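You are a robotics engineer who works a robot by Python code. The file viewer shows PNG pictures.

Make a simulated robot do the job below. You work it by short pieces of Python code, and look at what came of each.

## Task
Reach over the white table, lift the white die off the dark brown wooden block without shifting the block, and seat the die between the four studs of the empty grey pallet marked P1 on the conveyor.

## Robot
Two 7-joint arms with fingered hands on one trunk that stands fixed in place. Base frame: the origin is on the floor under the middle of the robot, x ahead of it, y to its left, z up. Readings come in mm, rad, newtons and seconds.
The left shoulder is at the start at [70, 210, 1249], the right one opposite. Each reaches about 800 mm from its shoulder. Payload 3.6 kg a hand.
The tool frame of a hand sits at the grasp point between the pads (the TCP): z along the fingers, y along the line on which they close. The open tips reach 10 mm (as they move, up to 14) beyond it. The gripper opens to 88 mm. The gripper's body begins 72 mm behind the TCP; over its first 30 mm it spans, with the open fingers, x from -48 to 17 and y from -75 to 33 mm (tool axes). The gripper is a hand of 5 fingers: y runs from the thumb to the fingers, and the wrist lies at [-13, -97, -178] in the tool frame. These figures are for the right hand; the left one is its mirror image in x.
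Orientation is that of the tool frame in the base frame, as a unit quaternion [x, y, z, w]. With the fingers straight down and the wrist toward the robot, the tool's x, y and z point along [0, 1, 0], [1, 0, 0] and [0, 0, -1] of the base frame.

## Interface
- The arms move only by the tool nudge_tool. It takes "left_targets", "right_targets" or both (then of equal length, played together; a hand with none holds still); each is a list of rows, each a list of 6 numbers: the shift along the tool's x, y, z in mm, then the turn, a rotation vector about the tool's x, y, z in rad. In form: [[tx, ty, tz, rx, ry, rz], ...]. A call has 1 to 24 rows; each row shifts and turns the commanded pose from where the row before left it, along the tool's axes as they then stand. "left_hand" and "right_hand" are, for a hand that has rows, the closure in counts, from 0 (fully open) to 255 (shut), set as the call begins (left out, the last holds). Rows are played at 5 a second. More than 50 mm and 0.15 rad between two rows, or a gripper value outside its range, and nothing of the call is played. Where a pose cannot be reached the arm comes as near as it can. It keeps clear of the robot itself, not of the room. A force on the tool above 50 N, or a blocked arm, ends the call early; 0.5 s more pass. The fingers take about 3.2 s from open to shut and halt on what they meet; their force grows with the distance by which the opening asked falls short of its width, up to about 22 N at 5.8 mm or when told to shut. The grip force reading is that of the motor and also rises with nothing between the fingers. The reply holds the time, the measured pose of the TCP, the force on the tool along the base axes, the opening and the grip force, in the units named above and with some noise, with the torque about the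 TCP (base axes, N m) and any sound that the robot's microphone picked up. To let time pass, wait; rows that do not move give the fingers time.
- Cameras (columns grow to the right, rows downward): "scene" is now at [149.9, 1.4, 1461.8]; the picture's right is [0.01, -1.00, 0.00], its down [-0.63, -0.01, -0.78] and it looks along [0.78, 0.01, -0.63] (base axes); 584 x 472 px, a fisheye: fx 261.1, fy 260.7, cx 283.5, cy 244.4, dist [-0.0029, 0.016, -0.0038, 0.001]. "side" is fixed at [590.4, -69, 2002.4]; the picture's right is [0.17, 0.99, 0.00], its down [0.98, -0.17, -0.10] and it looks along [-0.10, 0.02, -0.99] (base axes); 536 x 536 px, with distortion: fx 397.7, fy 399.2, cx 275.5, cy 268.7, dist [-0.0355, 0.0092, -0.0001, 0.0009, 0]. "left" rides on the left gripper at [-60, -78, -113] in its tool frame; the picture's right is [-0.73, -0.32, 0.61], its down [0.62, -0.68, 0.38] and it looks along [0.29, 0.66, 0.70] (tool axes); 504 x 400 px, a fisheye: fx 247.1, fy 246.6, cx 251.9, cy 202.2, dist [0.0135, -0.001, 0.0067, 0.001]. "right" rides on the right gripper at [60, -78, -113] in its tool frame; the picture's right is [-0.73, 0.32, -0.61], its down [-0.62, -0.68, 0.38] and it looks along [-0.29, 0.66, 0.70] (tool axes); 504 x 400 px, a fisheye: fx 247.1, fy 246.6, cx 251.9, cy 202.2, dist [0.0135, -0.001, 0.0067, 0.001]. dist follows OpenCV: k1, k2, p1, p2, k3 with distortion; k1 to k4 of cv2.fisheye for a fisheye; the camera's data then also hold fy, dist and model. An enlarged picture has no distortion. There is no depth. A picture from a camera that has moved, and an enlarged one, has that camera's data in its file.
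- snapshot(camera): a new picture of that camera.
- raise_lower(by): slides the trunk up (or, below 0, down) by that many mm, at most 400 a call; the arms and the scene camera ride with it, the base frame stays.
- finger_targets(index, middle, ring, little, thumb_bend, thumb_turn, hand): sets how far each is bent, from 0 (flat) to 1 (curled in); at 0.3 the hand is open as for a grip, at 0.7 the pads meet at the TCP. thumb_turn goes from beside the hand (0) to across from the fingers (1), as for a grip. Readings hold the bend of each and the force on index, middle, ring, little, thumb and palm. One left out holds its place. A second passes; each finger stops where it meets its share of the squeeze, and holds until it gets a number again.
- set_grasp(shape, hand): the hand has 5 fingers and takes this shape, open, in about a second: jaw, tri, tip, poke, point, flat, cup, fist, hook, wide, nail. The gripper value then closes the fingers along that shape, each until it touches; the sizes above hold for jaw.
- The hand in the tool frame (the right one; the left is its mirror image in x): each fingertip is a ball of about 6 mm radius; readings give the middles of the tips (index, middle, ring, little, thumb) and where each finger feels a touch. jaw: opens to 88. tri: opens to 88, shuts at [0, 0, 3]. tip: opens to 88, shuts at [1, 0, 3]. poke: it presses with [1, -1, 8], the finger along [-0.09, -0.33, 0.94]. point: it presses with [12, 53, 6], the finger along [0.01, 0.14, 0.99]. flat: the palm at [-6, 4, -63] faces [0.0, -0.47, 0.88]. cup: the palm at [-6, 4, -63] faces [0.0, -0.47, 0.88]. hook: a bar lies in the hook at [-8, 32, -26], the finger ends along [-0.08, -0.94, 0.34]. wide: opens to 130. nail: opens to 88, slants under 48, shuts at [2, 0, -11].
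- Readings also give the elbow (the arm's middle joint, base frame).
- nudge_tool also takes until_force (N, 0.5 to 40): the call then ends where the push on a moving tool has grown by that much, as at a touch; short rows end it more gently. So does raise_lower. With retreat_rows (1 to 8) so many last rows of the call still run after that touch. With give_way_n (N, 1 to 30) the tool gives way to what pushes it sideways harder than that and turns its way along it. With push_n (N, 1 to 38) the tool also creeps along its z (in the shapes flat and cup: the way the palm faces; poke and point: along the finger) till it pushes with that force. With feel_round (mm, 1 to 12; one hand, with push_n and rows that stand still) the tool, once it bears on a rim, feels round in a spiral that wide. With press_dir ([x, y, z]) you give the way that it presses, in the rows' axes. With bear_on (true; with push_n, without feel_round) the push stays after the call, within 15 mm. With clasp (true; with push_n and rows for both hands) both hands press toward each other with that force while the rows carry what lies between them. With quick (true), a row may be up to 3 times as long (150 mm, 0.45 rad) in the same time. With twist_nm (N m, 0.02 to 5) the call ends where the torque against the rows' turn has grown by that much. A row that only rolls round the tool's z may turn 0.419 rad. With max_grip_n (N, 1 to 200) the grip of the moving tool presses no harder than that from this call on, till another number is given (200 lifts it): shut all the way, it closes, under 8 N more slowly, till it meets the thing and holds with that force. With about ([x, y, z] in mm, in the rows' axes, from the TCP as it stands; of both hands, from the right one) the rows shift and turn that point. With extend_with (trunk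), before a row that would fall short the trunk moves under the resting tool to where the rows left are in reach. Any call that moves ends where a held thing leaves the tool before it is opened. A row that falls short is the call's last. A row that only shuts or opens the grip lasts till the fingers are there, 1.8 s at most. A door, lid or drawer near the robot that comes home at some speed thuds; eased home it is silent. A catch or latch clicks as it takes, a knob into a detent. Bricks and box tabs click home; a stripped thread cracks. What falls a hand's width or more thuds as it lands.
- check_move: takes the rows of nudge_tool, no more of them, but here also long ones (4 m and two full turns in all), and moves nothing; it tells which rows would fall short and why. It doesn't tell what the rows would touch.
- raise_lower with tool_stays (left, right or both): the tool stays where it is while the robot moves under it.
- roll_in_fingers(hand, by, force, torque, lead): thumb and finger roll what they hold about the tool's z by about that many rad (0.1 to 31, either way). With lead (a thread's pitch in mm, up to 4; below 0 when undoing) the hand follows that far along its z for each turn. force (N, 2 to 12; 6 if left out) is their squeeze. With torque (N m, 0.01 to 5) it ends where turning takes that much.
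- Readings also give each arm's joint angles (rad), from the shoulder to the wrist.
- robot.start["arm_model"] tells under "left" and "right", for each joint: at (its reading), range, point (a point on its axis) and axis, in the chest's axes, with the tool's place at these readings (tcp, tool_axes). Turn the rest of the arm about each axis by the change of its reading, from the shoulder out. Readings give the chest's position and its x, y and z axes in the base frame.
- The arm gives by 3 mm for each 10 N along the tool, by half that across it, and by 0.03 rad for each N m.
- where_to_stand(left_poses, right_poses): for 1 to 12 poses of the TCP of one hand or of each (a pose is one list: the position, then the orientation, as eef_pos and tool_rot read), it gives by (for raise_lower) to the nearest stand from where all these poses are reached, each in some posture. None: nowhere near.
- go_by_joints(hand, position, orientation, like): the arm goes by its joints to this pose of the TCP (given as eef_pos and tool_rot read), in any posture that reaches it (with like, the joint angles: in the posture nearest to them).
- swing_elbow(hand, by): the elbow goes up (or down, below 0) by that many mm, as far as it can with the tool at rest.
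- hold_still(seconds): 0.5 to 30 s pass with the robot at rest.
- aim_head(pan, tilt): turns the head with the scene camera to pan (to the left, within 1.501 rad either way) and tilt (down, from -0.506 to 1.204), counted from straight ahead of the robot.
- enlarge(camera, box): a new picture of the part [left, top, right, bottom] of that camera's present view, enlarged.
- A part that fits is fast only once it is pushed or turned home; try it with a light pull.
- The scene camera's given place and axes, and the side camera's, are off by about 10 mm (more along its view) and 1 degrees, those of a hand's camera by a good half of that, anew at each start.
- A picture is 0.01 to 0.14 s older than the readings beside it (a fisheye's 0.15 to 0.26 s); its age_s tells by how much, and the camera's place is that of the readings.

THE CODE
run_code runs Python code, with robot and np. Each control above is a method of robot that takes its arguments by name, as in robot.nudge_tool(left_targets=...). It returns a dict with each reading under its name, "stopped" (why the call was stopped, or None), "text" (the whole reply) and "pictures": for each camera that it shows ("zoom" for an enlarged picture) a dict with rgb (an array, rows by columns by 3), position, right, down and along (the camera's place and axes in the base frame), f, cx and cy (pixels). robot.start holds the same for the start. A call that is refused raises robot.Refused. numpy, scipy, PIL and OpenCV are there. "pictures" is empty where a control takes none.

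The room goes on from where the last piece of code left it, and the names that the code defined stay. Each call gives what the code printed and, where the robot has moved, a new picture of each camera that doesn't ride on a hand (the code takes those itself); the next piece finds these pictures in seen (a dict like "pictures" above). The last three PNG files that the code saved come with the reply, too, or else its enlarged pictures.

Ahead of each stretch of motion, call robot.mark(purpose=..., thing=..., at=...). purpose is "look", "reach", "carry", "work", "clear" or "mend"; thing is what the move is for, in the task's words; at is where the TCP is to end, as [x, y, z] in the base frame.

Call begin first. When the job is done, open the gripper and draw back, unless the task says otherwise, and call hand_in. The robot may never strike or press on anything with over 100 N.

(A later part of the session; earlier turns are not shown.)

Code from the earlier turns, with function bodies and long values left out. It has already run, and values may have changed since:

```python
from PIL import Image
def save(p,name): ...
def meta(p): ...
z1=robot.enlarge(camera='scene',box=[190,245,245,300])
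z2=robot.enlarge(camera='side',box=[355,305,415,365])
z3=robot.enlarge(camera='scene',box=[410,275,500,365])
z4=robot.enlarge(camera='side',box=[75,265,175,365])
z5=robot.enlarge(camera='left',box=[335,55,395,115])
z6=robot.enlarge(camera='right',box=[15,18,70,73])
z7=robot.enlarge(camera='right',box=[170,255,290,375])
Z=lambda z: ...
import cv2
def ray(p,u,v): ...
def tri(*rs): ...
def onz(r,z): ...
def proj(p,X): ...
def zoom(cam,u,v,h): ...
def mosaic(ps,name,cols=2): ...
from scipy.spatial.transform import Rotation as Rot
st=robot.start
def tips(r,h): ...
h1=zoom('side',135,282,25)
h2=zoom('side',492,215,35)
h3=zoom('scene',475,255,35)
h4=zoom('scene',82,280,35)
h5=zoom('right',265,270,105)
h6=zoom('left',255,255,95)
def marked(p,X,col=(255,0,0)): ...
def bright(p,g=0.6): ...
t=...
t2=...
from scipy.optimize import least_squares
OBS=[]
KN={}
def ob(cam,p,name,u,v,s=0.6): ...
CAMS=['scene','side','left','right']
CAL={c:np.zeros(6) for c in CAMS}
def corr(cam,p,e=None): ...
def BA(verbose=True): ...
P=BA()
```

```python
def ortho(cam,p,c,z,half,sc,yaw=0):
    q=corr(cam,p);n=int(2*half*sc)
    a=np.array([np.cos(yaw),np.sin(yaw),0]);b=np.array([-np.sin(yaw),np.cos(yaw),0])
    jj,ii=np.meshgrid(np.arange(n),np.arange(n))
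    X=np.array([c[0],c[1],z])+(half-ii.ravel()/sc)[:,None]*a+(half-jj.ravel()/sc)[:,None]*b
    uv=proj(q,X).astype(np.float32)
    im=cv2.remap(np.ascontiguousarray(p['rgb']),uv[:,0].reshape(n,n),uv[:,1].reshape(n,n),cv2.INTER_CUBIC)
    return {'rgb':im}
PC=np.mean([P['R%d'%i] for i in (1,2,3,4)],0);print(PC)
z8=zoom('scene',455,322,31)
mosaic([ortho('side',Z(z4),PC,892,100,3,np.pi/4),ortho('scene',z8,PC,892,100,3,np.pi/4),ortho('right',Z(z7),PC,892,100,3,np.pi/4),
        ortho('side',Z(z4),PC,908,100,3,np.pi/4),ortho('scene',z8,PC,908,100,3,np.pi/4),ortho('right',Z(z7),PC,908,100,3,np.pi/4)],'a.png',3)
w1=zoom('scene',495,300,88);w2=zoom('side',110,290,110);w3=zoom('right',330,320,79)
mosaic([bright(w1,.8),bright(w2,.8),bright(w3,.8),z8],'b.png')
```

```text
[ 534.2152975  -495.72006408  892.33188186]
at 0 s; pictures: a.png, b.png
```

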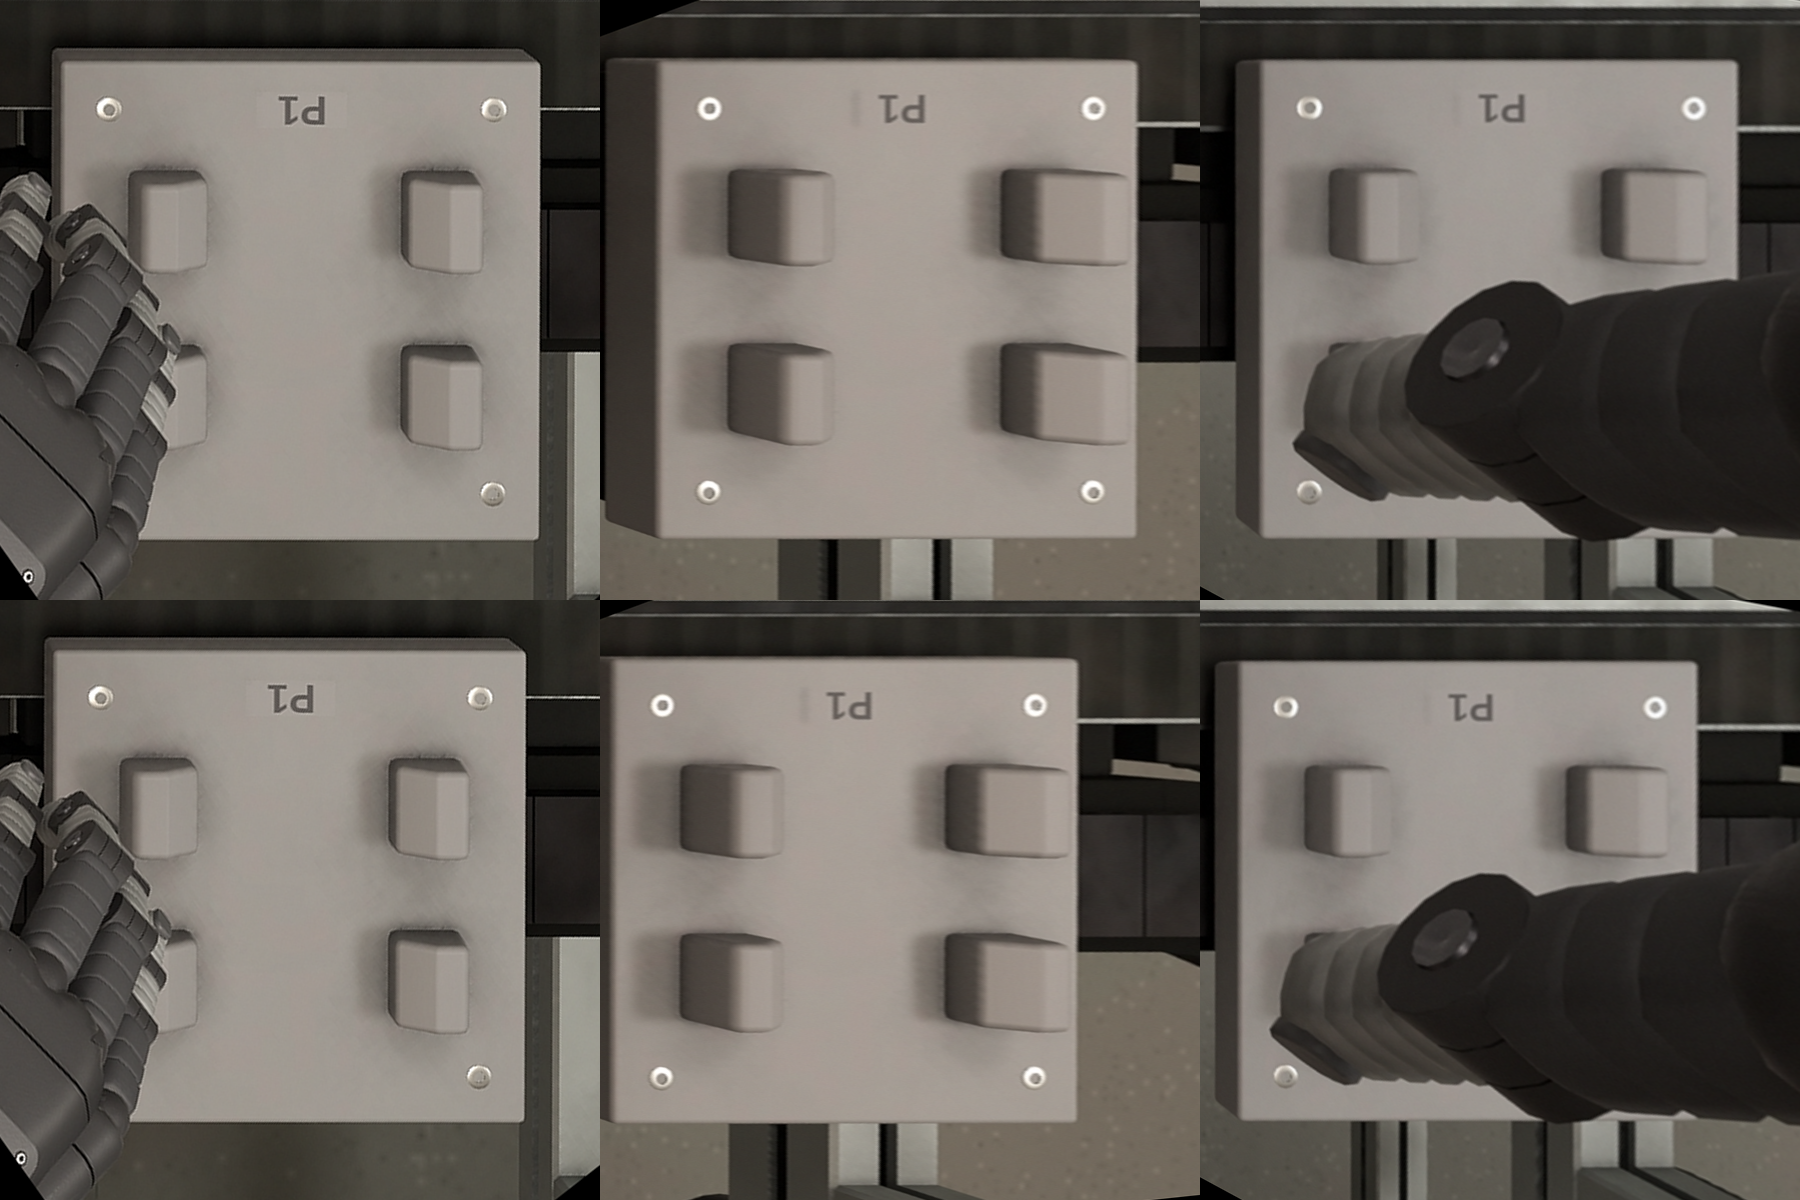

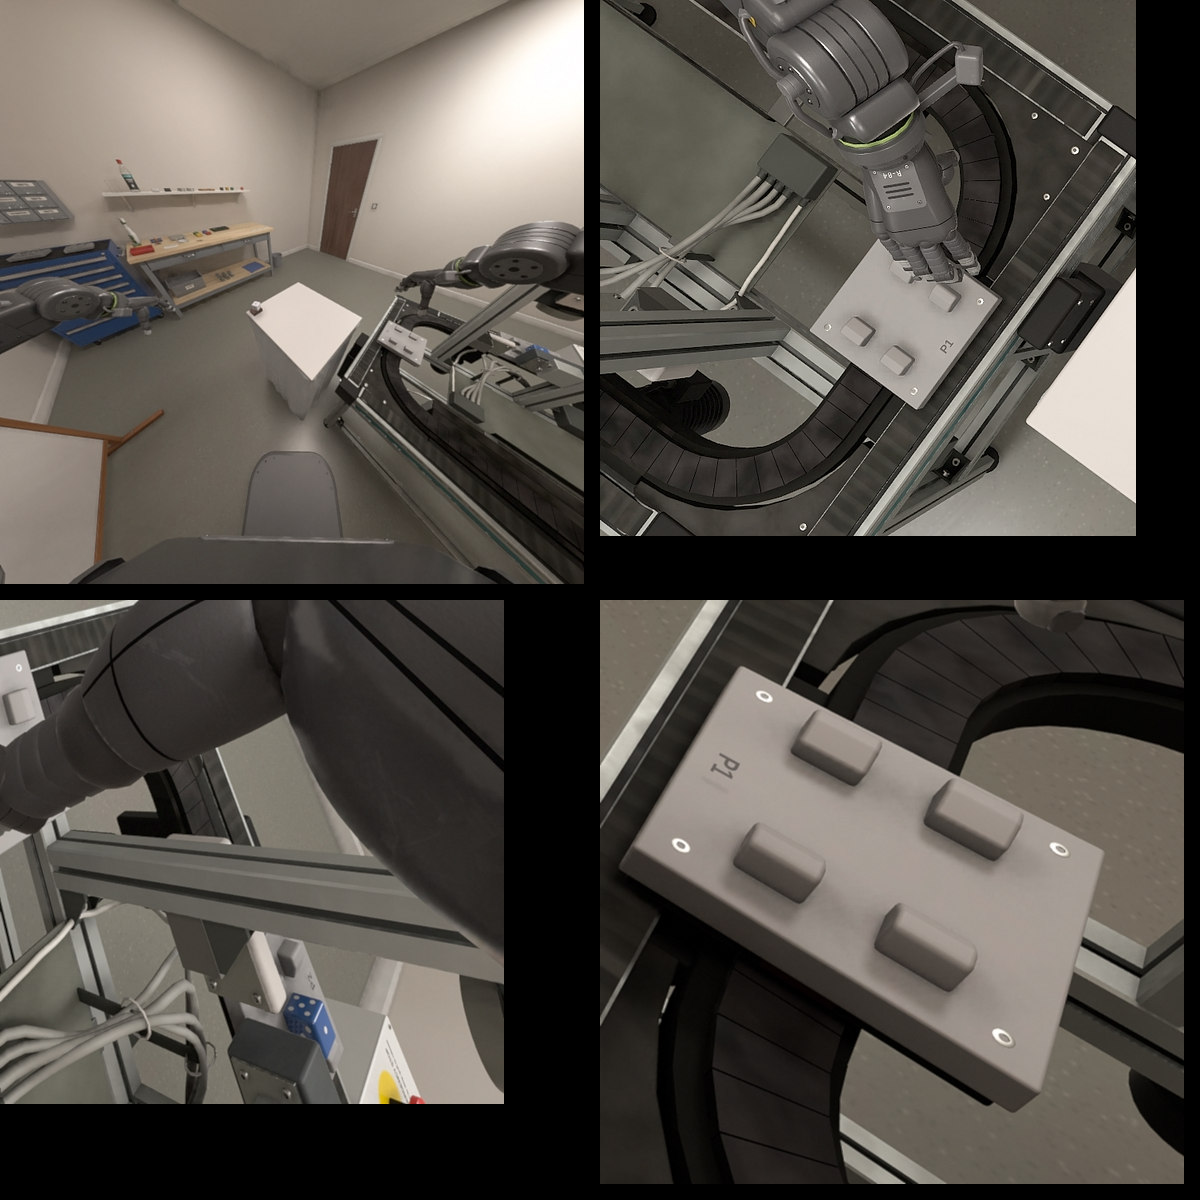

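```python
DIE=np.array([728.8,213.4,908.]);YAW=np.radians(-18.3)
R0=np.array([[0,1,0],[1,0,0],[0,0,-1.]]).T
def Rg(yaw,th,ph=0):
    # yaw: azimuth of closing line; th: fingers lean to the left; ph: fingers lean forward
    return (Rot.from_euler('z',yaw)*Rot.from_euler('y',-ph)*Rot.from_euler('x',th)).as_matrix()@R0
def pose(p,R): return list(map(float,p))+list(map(float,Rot.from_matrix(R).as_quat()))
r=np.radians
print(Rg(0,r(45),r(10)).round(2))
for ph in (0,10,20):
  for th in (0,30,40,45,50,55,60,70):
    R=Rg(YAW,r(th),r(ph));g=DIE+[0,0,4]
    w=g+R@[-13,-97,-178]
    a=robot.where_to_stand(right_poses=[pose(g,R)])
    print(ph,th,w.round(),round(np.linalg.norm(w[:2]-[70,-209.4])),a['text'][:150])
print(robot.where_to_stand(left_poses=[pose(PC+[0,0,22],Rg(r(-45),r(-40),r(40)))])['text'])
print(a.keys())
```

```text
[[-0.12  0.98  0.12]
 [ 0.71  0.    0.71]
 [ 0.7   0.17 -0.7 ]]
0 0 [ 633.  232. 1090.] 715 by: None
0 30 [ 605.  149. 1060.] 644 by: None
0 40 [ 598.  126. 1040.] 625 by: None
0 45 [ 594.  116. 1029.] 617 by: None
0 50 [ 591.  106. 1016.] 609 by: None
0 55 [ 589.   98. 1003.] 603 by: None
0 60 [586.  91. 990.] 597 by: None
0 70 [583.  81. 961.] 589 by: None
10 0 [ 605.  241. 1070.] 699 by: None
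10 30 [ 582.  156. 1041.] 629 by: None
10 40 [ 578.  132. 1021.] 612 by: None
10 45 [ 576.  122. 1010.] 605 by: None
10 50 [575. 112. 998.] 599 by: None
10 55 [575. 103. 985.] 594 by: None
10 60 [575.  95. 972.] 590 by: None
10 70 [576.  83. 943.] 585 by: None
20 0 [ 580.  249. 1046.] 686 by: None
20 30 [ 563.  163. 1018.] 618 by: None
20 40 [562. 138. 999.] 602 by: None
20 45 [562. 126. 988.] 596 by: None
20 50 [563. 116. 977.] 591 by: None
20 55 [564. 106. 965.] 587 by: None
20 60 [567.  98. 952.] 584 by: None
20 70 [573.  84. 925.] 582 by: None
by: None
dict_keys(['stopped', 'text', 'by', 'pictures'])
at 0 s; pictures: scene, side
```

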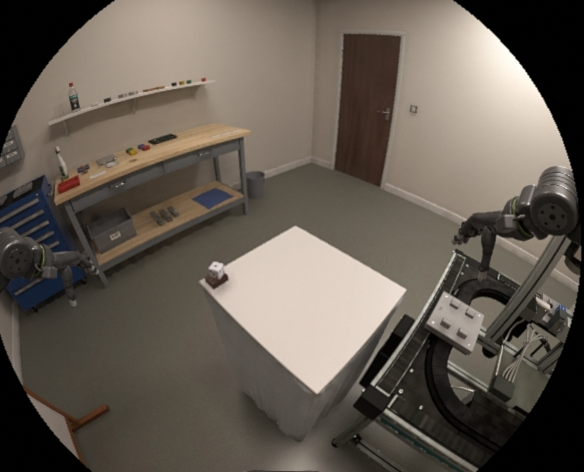

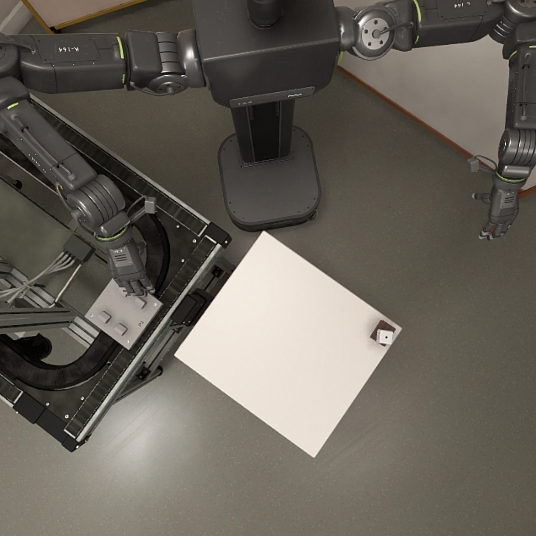

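```python
b1=zoom('scene',555,313,24);b2=zoom('right',362,382,17);b3=zoom('side',440,95,95);b4=zoom('scene',60,420,48)
mosaic([bright(b,.8) for b in (b1,b2,b3,b4)],'a.png')
b5=zoom('scene',525,285,42);b6=zoom('side',90,180,90)
mosaic([bright(b,.8) for b in (b5,b6)],'b.png')
```

```text
at 0 s; pictures: a.png, b.png
```

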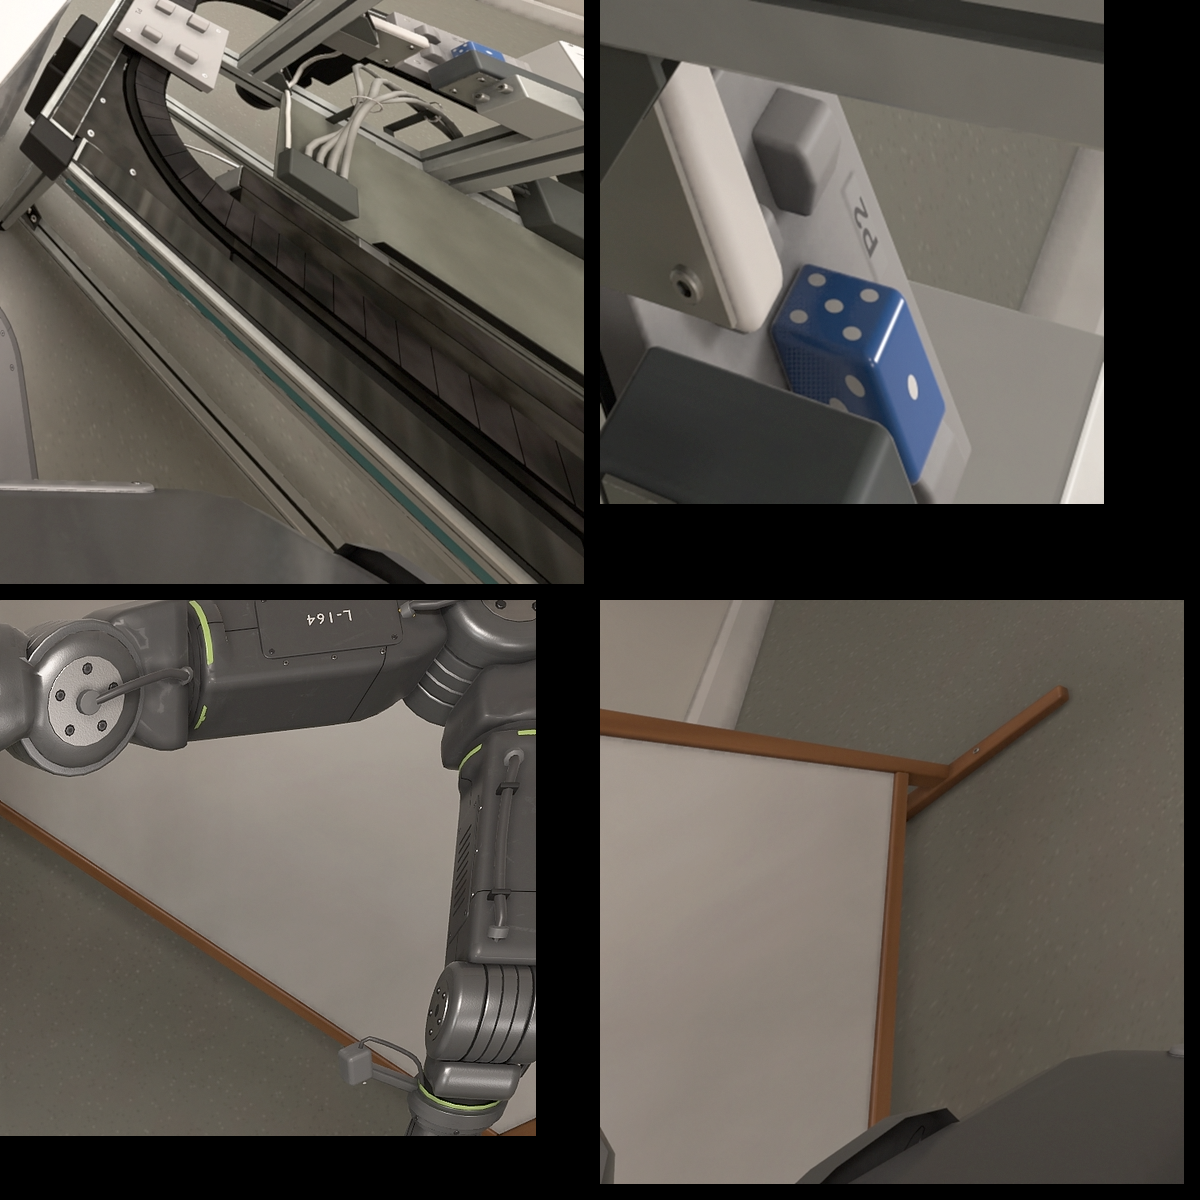

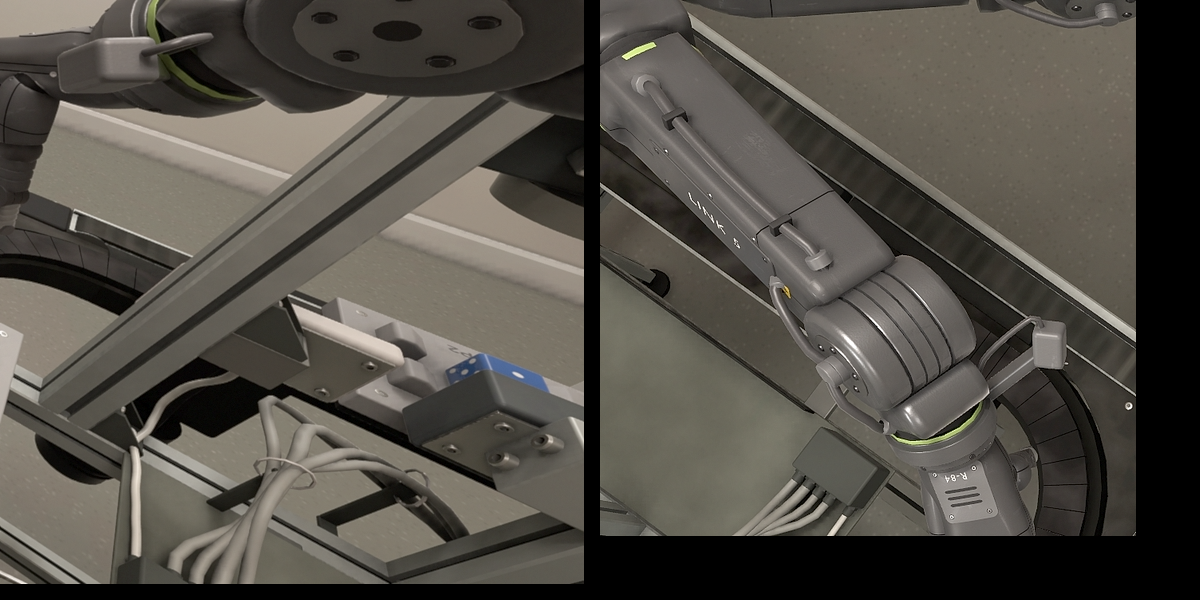

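```python
AM=st['arm_model']
def fk(h,q,chest=np.array([1.8,1.3,1248.7])):
    m=AM[h];R=np.eye(3);t=np.zeros(3);pts=[]
    for i in range(7):
        p=np.array(m['point'][i]);a=np.array(m['axis'][i]);a=a/np.linalg.norm(a)
        pts.append(R@p+t+chest)
        Ri=Rot.from_rotvec(a*(q[i]-m['at'][i])).as_matrix()
        t=t+R@(p-Ri@p);R=R@Ri
    return R@np.array(m['tcp'])+t+chest,R@np.array(m['tool_axes']).T,np.array(pts)
def ik(h,p,R,q0,dz=0,free=False):
    lo,hi=np.array(AM[h]['range']).T
    def f(x):
        a,b,_=fk(h,x[:7],np.array([1.8,1.3,1248.7+(x[7] if free else dz)]))
        return np.r_[a-p,300*Rot.from_matrix(R.T@b).as_rotvec(),.3*(x[:7]-q0)]
    s=least_squares(f,np.r_[np.clip(q0,lo+.02,hi-.02),dz],bounds=(np.r_[lo+.01,-785],np.r_[hi-.01,155]),x_scale=np.r_[np.ones(7),300])
    return s.x,np.linalg.norm(s.fun[:6])
qR=np.array(st['right_joint angles']);qL=np.array(st['left_joint angles'])
for yaw,th,ph in ((-18.3,50,10),(-18.3,60,0),(-18.3,60,10),(-18.3,75,0),(-18.3,90,0),(-10,70,10),(71.7,-90,0),(30,0,60),(-18.3,60,20)):
    R=Rg(r(yaw),r(th),r(ph));x,e=ik('right',DIE+[0,0,4],R,np.array([1.5,-.2,-1.,.5,1.,0,0.]),-230,True)
    print(yaw,th,ph,x.round(2),round(e,1),robot.where_to_stand(right_poses=[pose(DIE+[0,0,4],R)])['by'])
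def cur(rr,h): return np.array(rr[h+'_eef_pos'],float),Rot.from_quat(rr[h+'_tool_rot']).as_matrix()
def row(p0,Ra,p1,Rb): return list(map(float,np.r_[Ra.T@(np.array(p1)-p0),Rot.from_matrix(Ra.T@Rb).as_rotvec()]))
print(robot.check_move(right_targets=[row(*cur(st,'right'),DIE+[0,0,4],Rg(YAW,r(60),r(10)))])['text'])
print(robot.check_move(left_targets=[row(*cur(st,'left'),DIE+[0,0,4],Rg(YAW,0))])['text'])
print(robot.where_to_stand(left_poses=[pose(DIE+[0,0,4],Rg(YAW,0))])['text'])
for y in(-45,45):print(robot.check_move(right_targets=[row(*cur(st,'right'),PC+[0,0,22],Rg(r(y),0))])['text'])
```

```text
-18.3 50 10 [   1.57   -0.39   -1.56    0.36    0.91   -0.53    1.68 -251.  ] 0.6 None
-18.3 60 0 [   1.4    -0.39   -1.05    0.32    0.69   -0.45    1.53 -216.86] 0.0 None
-18.3 60 10 [ 1.6900e+00 -3.9000e-01 -1.0900e+00  3.3000e-01  8.1000e-01 -5.8000e-01
  1.4900e+00 -3.8158e+02] 0.0 None
-18.3 75 0 [ 1.3600e+00 -3.9000e-01 -1.8700e+00  2.3000e-01  2.7400e+00  5.0000e-02
  4.2000e-01 -1.7614e+02] 0.0 None
-18.3 90 0 [ 1.1500e+00 -3.9000e-01 -5.9000e-01  4.3000e-01  1.4800e+00 -2.0000e-02
  4.8000e-01 -2.3276e+02] 0.0 None
-10 70 10 [ 1.2800e+00 -3.9000e-01 -6.9000e-01  2.8000e-01  1.3500e+00 -1.9000e-01
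  4.1000e-01 -2.1316e+02] 0.0 None
71.7 -90 0 [   1.57   -0.39   -1.57    0.61   -0.     -0.66    0.   -324.42] 12.8 None
30 0 60 [   1.17   -0.39   -1.02    0.38    1.46    0.3    -0.67 -186.27] 0.0 None
-18.3 60 20 [   1.25   -0.39   -1.23    0.32    2.74    0.24   -0.69 -163.17] 0.0 None
right hand would fall short: row 1 (row 1: joint 1, 2 at its end (1 is at the shoulder); short by 345.0 mm and 0.559 rad; the last pose is in reach with the trunk moved by -200.0 mm; with extend_with the robot looks for a place from which the rows are in reach)
right fingertips at the last pose, as now bent (base frame): [[775.0, 202.0, 926.0], [776.0, 196.0, 913.0], [775.0, 186.0, 903.0], [767.0, 167.0, 899.0], [682.0, 230.0, 904.0]]
every row is in reach
left fingertips at the last pose, as now bent (base frame): [[773.0, 192.0, 911.0], [778.0, 205.0, 910.0], [782.0, 219.0, 913.0], [784.0, 231.0, 929.0], [680.0, 228.0, 912.0]]
by: None
every row is in reach
right fingertips at the last pose, as now bent (base frame): [[572.0, -527.0, 914.0], [562.0, -537.0, 913.0], [553.0, -547.0, 916.0], [542.0, -555.0, 932.0], [498.0, -460.0, 915.0]]
right hand would fall short: row 1 (row 1: joint 1, 5 at its end (1 is at the shoulder); short by 45.0 mm and 0.105 rad; another posture of the arm reaches the last pose; with extend_with the robot looks for a place from which the rows are in reach)
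right fingertips at the last pose, as now bent (base frame): [[565.0, -458.0, 914.0], [575.0, -467.0, 913.0], [585.0, -477.0, 916.0], [593.0, -487.0, 932.0], [498.0, -531.0, 915.0]]
at 0 s; pictures: scene, side
```

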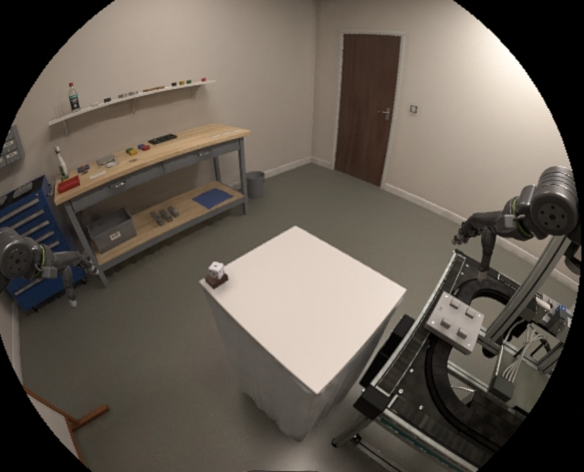

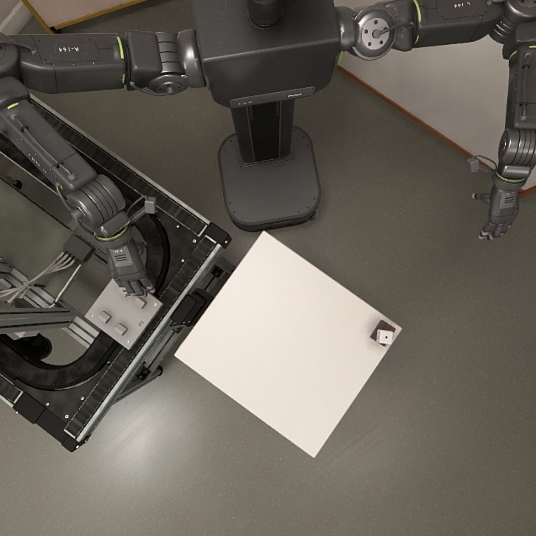

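```python
from scipy.spatial.transform import Slerp
from scipy.special import comb
def bez(C,n=400):
    C=np.array(C,float);k=len(C)-1;u=np.linspace(0,1,n)[:,None]
    return sum(comb(k,i)*u**i*(1-u)**(k-i)*C[i] for i in range(k+1))
def ease(n,a=.3,b=.3):
    u=np.linspace(0,1,1001);v=np.ones_like(u)
    if a: v=np.minimum(v,np.sin(np.clip(u/a,0,1)*np.pi/2))
    if b: v=np.minimum(v,np.sin(np.clip((1-u)/b,0,1)*np.pi/2))
    s=np.cumsum(v);s=(s-s[0])/(s[-1]-s[0]);return np.interp(np.arange(1,n+1)/n,u,s)
def path(C,Ra,Rb,n,turn=(0,1),a=.3,b=.3):
    B=bez(C);L=np.r_[0,np.cumsum(np.linalg.norm(np.diff(B,axis=0),axis=1))];s=ease(n,a,b)
    ps=np.array([np.interp(s*L[-1],L,B[:,i]) for i in range(3)]).T
    Rs=Slerp([0,1],Rot.from_matrix([Ra,Rb]))(np.clip((s-turn[0])/(turn[1]-turn[0]),0,1)).as_matrix()
    rows=[];p,R=B[0],Ra
    for p1,R1 in zip(ps,Rs): rows.append(row(p,R,p1,R1));p,R=p1,R1
    A=np.array(rows);assert np.linalg.norm(A[:,:3],axis=1).max()<50 and np.linalg.norm(A[:,3:],axis=1).max()<.15,(np.linalg.norm(A[:,:3],axis=1).max(),np.linalg.norm(A[:,3:],axis=1).max())
    return rows
first=lambda x:x['text'].split('\n')[0]
print(robot.where_to_stand(left_poses=[pose(*cur(st,'left'))])['text'])
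for ph in (0,4):
  for dx in (0,10,20,30):
    print(ph,dx,first(robot.check_move(left_targets=[row(*cur(st,'left'),DIE+[dx,0,10],Rg(YAW,0,r(ph)))])))
for dx in (-10,-20,-40,-60): print(dx,robot.where_to_stand(left_poses=[pose(DIE+[dx,0,10],Rg(YAW,0))])['text'])
print(ik('left',DIE+[0,0,10],Rg(YAW,0),qL)[0].round(2))
for S in ([600,-20,895],[570,-30,895],[620,0,895]):
  for y in (-18,-8,0):
    R=Rg(r(y),0)
    print(S,y,first(robot.check_move(left_targets=[row(*cur(st,'left'),DIE+[0,0,10],Rg(YAW,0)),row(DIE+[0,0,10],Rg(YAW,0),S,R)])),'|',
      first(robot.check_move(right_targets=[row(*cur(st,'right'),S,R),row(np.array(S),R,PC+[0,0,28],Rg(r(-45),0))])),ik('left',S,R,qL)[0].round(2)[:7],ik('right',S,R,qR)[0].round(2)[:7])
```

```text
by: 0.0
0 0 every row is in reach
0 10 every row is in reach
0 20 left hand would fall short: row 1 (row 1: the arm is stretched; short by 12.0 mm and 0.017 rad; the last pose is in reach with the trunk moved by -50.0 mm; with extend_with the robot looks for a place from which the rows are in reach)
0 30 left hand would fall short: row 1 (row 1: the arm is stretched; short by 24.0 mm and 0.017 rad; the last pose is in reach with the trunk moved by -150.0 mm; with extend_with the robot looks for a place from which the rows are in reach)
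4 0 every row is in reach
4 10 every row is in reach
4 20 every row is in reach
4 30 left hand would fall short: row 1 (row 1: the arm is stretched; short by 13.0 mm and 0.017 rad; the last pose is in reach with the trunk moved by -50.0 mm; with extend_with the robot looks for a place from which the rows are in reach)
-10 by: -100.0
-20 by: -100.0
-40 by: -100.0
-60 by: -100.0
[ 1.09  0.23 -0.62  0.54  0.82 -0.9  -0.29  0.  ]
[600, -20, 895] -18 every row is in reach | right hand would fall short: row 1, 2 (row 1: joint 1, 2 at its end (1 is at the shoulder); short by 179.0 mm and 0.122 rad; another posture of the arm reaches the last pose; with extend_with the robot looks for a place from which the rows are in reach) [ 1.    0.22 -1.27  1.3   0.55 -1.07  0.79] [-1.14  2.56  0.74  1.97  0.88 -0.81  2.02]
[600, -20, 895] -8 every row is in reach | right hand would fall short: row 1, 2 (row 1: joint 1, 2 at its end (1 is at the shoulder); short by 172.0 mm and 0.052 rad; another posture of the arm reaches the last pose; with extend_with the robot looks for a place from which the rows are in reach) [ 1.    0.19 -1.28  1.29  0.46 -1.17  0.99] [-1.14  2.56  0.72  1.96  0.82 -0.72  1.92]
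[600, -20, 895] 0 every row is in reach | right hand would fall short: row 1, 2 (row 1: joint 1, 2 at its end (1 is at the shoulder); short by 166.0 mm and 0.0 rad; another posture of the arm reaches the last pose; with extend_with the robot looks for a place from which the rows are in reach) [ 1.01  0.15 -1.29  1.27  0.41 -1.25  1.13] [-1.14  2.56  0.71  1.95  0.78 -0.65  1.83]
[570, -30, 895] -18 every row is in reach | right hand would fall short: row 1, 2 (row 1: joint 1, 2 at its end (1 is at the shoulder); short by 162.0 mm and 0.122 rad; another posture of the arm reaches the last pose; with extend_with the robot looks for a place from which the rows are in reach) [ 0.96  0.24 -1.27  1.43  0.49 -1.15  0.87] [-1.14  2.56  0.73  2.02  0.86 -0.84  2.06]
[570, -30, 895] -8 every row is in reach | right hand would fall short: row 1, 2 (row 1: joint 1, 2 at its end (1 is at the shoulder); short by 154.0 mm and 0.052 rad; another posture of the arm reaches the last pose; with extend_with the robot looks for a place from which the rows are in reach) [ 0.96  0.21 -1.28  1.42  0.41 -1.25  1.05] [-1.14  2.56  0.71  2.01  0.79 -0.75  1.96]
[570, -30, 895] 0 every row is in reach | right hand would fall short: row 1, 2 (row 1: joint 1, 2 at its end (1 is at the shoulder); short by 148.0 mm and 0.0 rad; another posture of the arm reaches the last pose; with extend_with the robot looks for a place from which the rows are in reach) [ 0.97  0.17 -1.3   1.39  0.37 -1.33  1.19] [-1.14  2.56  0.69  2.    0.74 -0.68  1.88]
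[620, 0, 895] -18 every row is in reach | right hand would fall short: row 1, 2 (row 1: joint 1, 2 at its end (1 is at the shoulder); short by 202.0 mm and 0.14 rad; another posture of the arm reaches the last pose; with extend_with the robot looks for a place from which the rows are in reach) [ 0.79  0.11 -0.83  1.23  0.36 -1.15  0.45] [-1.14  2.56  0.76  1.94  0.9  -0.79  1.99]
[620, 0, 895] -8 every row is in reach | right hand would fall short: row 1, 2 (row 1: joint 1, 2 at its end (1 is at the shoulder); short by 194.0 mm and 0.052 rad; another posture of the arm reaches the last pose; with extend_with the robot looks for a place from which the rows are in reach) [ 1.02  0.21 -1.26  1.22  0.5  -1.12  0.93] [-1.14  2.56  0.74  1.94  0.84 -0.7   1.89]
[620, 0, 895] 0 every row is in reach | right hand would fall short: row 1, 2 (row 1: joint 1, 2 at its end (1 is at the shoulder); short by 189.0 mm and 0.0 rad; another posture of the arm reaches the last pose; with extend_with the robot looks for a place from which the rows are in reach) [ 1.02  0.17 -1.28  1.21  0.45 -1.19  1.08] [-1.14  2.56  0.73  1.93  0.81 -0.63  1.8 ]
at 0 s; pictures: scene, side
```

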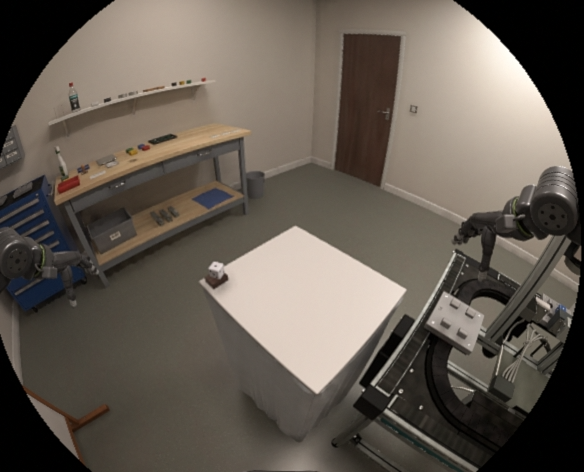

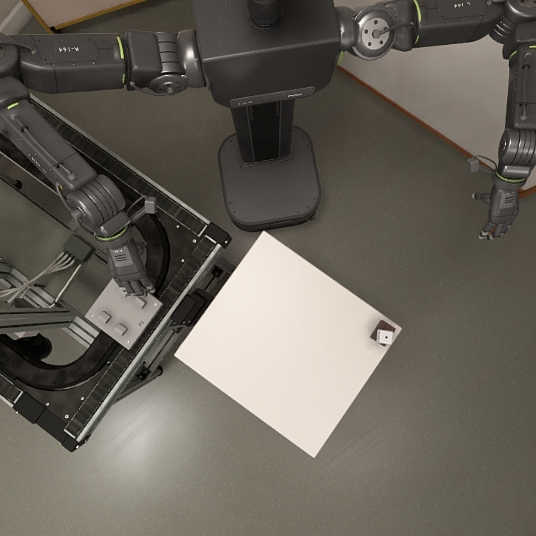

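```python
RG=Rg(YAW,0,r(2))
G=DIE+[0,0,9]
robot.mark(purpose='reach',thing='white die',at=G.tolist())
rr=robot.set_grasp(shape='tri',hand='left')
print(rr['text'])
HOV=G+[0,0,50]
p0,Ra=cur(rr,'left')
rows=path([p0,p0+[110,-100,-10],HOV+[-15,10,80],HOV],Ra,RG,12,turn=(0,.9))
print(robot.check_move(left_targets=rows)['text'])
```

```text
time: 0.9
left_eef_pos: [465.9, 441.7, 1095.1]
left_tool_rot: [0.707, 0.708, -0.001, 0.0]
left_wrist_force: [0.2, -0.9, -0.5]
left_torque: [-0.01, -0.03, -0.01]
left_width: 86.5
left_gripper_force: 0.0
left_shape: tri
left_bend: [0.31, 0.3, 0.92, 0.92, 0.3, 0.97]
left_finger forces: [0.0, 0.0, 0.1, 0.0, 0.0, 0.0]
left_fingertips: [[-6.8, 48.8, 1.8], [6.6, 50.2, 2.5], [20.7, -7.4, -42.7], [31.0, -7.2, -46.9], [0.9, -50.1, 0.8]]
left_joint angles: [0.888, 1.642, -0.841, 1.944, 1.401, -0.99, 0.386]
left_elbow: [82.3, 518.5, 1262.2]
right_eef_pos: [468.9, -324.5, 1188.1]
right_tool_rot: [0.707, 0.707, -0.001, -0.001]
right_wrist_force: [0.1, -0.5, -0.2]
right_torque: [0.03, -0.02, 0.0]
right_width: 87.7
right_gripper_force: 0.1
right_shape: jaw
right_bend: [0.3, 0.3, 0.3, 0.3, 0.3, 0.97]
right_finger forces: [0.1, 0.1, 0.0, 0.1, 0.1, 0.0]
right_fingertips: [[4.9, 49.1, 1.8], [-9.3, 50.6, 2.6], [-23.0, 50.2, 0.1], [-35.9, 47.9, -15.7], [0.2, -50.7, 0.4]]
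right_joint angles: [-0.129, 2.032, 0.288, 2.108, 1.599, -0.948, 0.771]
right_elbow: [115.9, -483.0, 1387.6]
trunk travel left (down, up): [-785.0, 155.0]
chest position: [1.7, 1.3, 1248.7]
chest axes: [[1.0, 0.0, -0.0016], [0.0, 1.0, -0.0003], [0.0016, 0.0003, 1.0]]
head pan, tilt: [0.01, 0.681]
every row is in reach
left fingertips at the last pose, as now bent (base frame): [[772.0, 190.0, 967.0], [777.0, 203.0, 966.0], [726.0, 235.0, 1009.0], [728.0, 244.0, 1014.0], [680.0, 228.0, 965.0]]
at 1 s; pictures: scene, side
```

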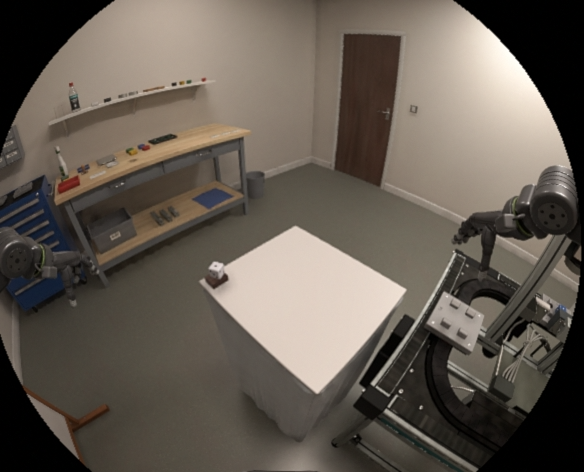

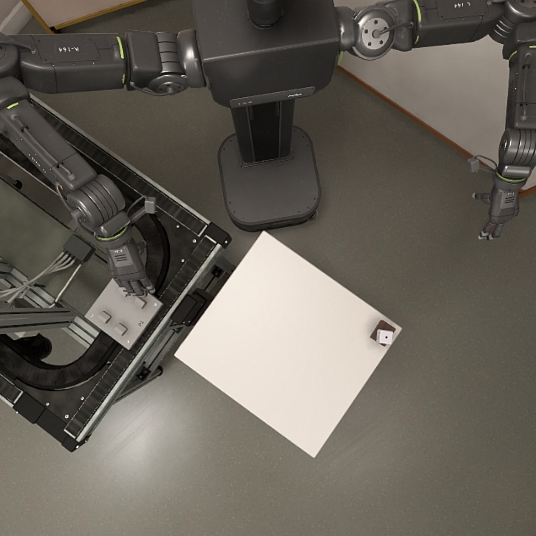

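```python
def show(rr,h):
    print('t',rr['time'],'stopped',rr['stopped'])
    for k in ('eef_pos','tool_rot','wrist_force','width','gripper_force','finger forces','fingertips','joint angles','elbow'): print(' ',k,rr[h+'_'+k])
    print('  chest',rr['chest position'],[l for l in rr['text'].split('\n') if not l.startswith(('left_','right_','time','trunk','chest','head'))],[(k,rr[k]) for k in rr if 'touch' in k])
rr=robot.nudge_tool(left_targets=rows,left_hand=85)
CMD={'left':(HOV.copy(),RG.copy())}
show(rr,'left');print(HOV,Rot.from_matrix(RG).as_quat())
def look(cam,X,h):
    p=robot.snapshot(camera=cam)['pictures'][cam]
    u,v=proj(corr(cam,p),X)[0];H,W=p['rgb'].shape[:2]
    u=np.clip(u,h,W-h);v=np.clip(v,h,H-h)
    return zoom(cam,u,v,h)
def mk(cam,p,X):
    q=marked(corr(cam,p),X);return q
l1=look('left',DIE+[0,0,25],70);l2=look('scene',DIE+[0,0,30],25);l3=look('side',DIE,30);l4=look('right',DIE+[0,0,25],20)
X=np.r_[tips(rr,'left')[[0,1,4]],[P['pip'],P['p3m']]]
mosaic([mk('left',l1,X),mk('scene',l2,X),mk('side',l3,X),mk('right',l4,X)],'a.png')
```

```text
t 4.7 stopped None
  eef_pos [726.5, 212.2, 967.0]
  tool_rot [0.811, 0.585, 0.012, 0.011]
  wrist_force [-0.5, -0.6, 0.0]
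  width 61.5
  gripper_force 0.0
  finger forces [0.0, 0.1, 0.0, 0.0, 0.0, 0.1]
  fingertips [[-7.0, 34.3, 4.0], [7.2, 35.0, 2.7], [21.1, -5.8, -47.6], [30.5, -7.1, -51.7], [0.1, -34.4, 2.8]]
  joint angles [1.161, 0.415, -0.962, 0.819, 1.037, -0.925, -0.056]
  elbow [343.0, 311.1, 1152.1]
  chest [3.4, -0.8, 1249.0] ["left joints allow a turn about the tool's z of: [0.349, -1.222]"] []
[728.8 213.4 967. ] [0.81042959 0.58557604 0.01022127 0.0141461 ]
at 5 s; pictures: scene, side, a.png
```

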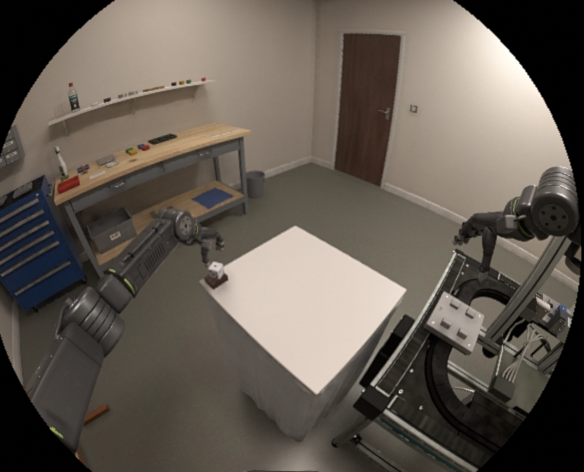

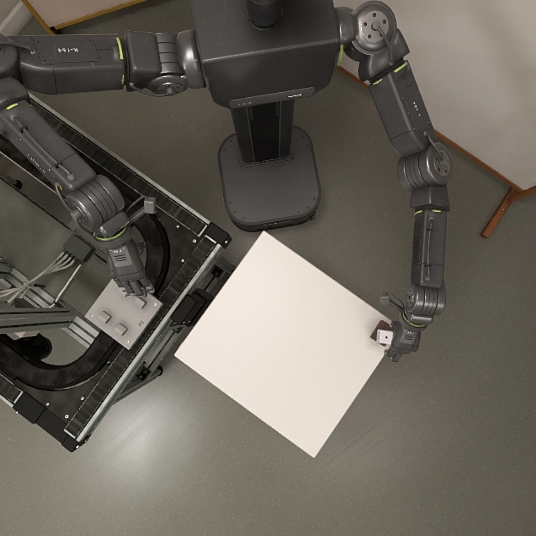

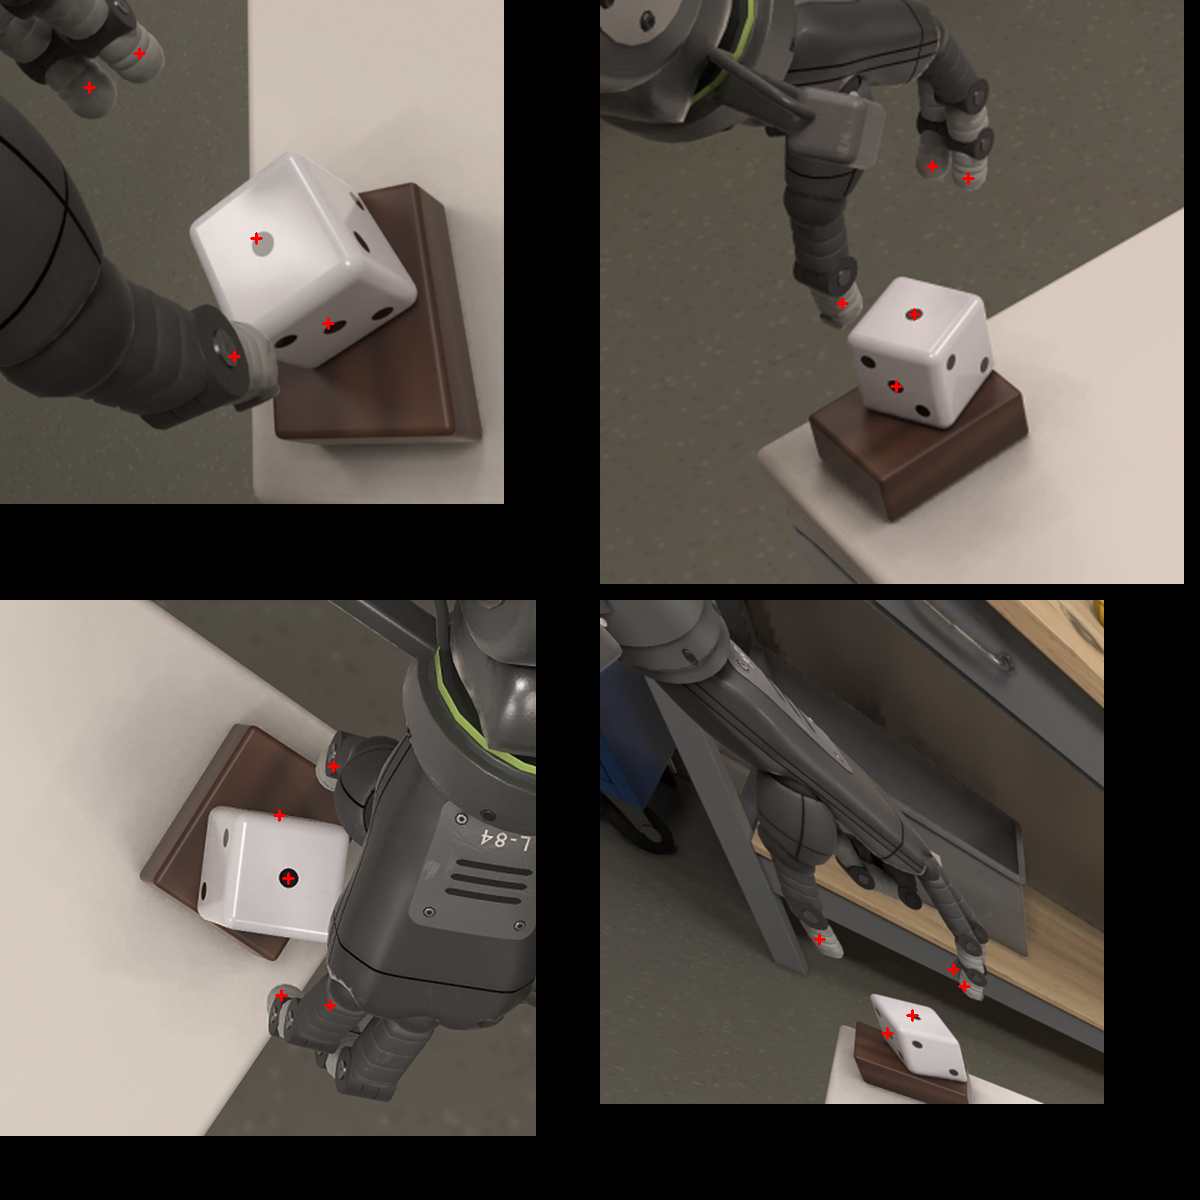

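```python
G=DIE+[0,-0.5,7]
robot.mark(purpose='reach',thing='white die',at=G.tolist())
p0,Ra=cur(rr,'left')
rows=path([p0,G+[0,0,25],G],Ra,RG,5,turn=(0,.5))
rr=robot.nudge_tool(left_targets=rows)
show(rr,'left')
p,R=cur(rr,'left');print('die in tool',(R.T@(DIE-p)).round(1))
l1=look('left',DIE+[0,0,5],70);l2=look('scene',DIE+[0,0,10],25);l3=look('side',DIE,30);l4=look('right',DIE+[0,0,10],14)
X=np.r_[tips(rr,'left')[[0,1,4]],[P['pip'],P['p3m']]]
mosaic([mk('left',l1,X),mk('scene',l2,X),mk('side',l3,X),mk('right',l4,X)],'a.png')
```

```text
t 6.0 stopped None
  eef_pos [730.7, 211.1, 916.8]
  tool_rot [0.811, 0.585, 0.008, 0.016]
  wrist_force [0.4, 0.5, -0.3]
  width 61.5
  gripper_force 0.0
  finger forces [0.0, 0.0, 0.0, 0.0, 0.0, 0.1]
  fingertips [[-7.0, 34.3, 4.0], [7.2, 35.0, 2.7], [21.1, -5.8, -47.6], [30.5, -7.1, -51.7], [0.1, -34.4, 2.8]]
  joint angles [1.119, 0.333, -0.937, 0.632, 1.07, -0.808, -0.187]
  elbow [345.8, 292.0, 1137.8]
  chest [3.6, -1.0, 1249.0] ["left joints allow a turn about the tool's z of: [0.0, -1.047]"] []
die in tool [ 1.6 -2.8  8.7]
at 6 s; pictures: scene, side, a.png
```

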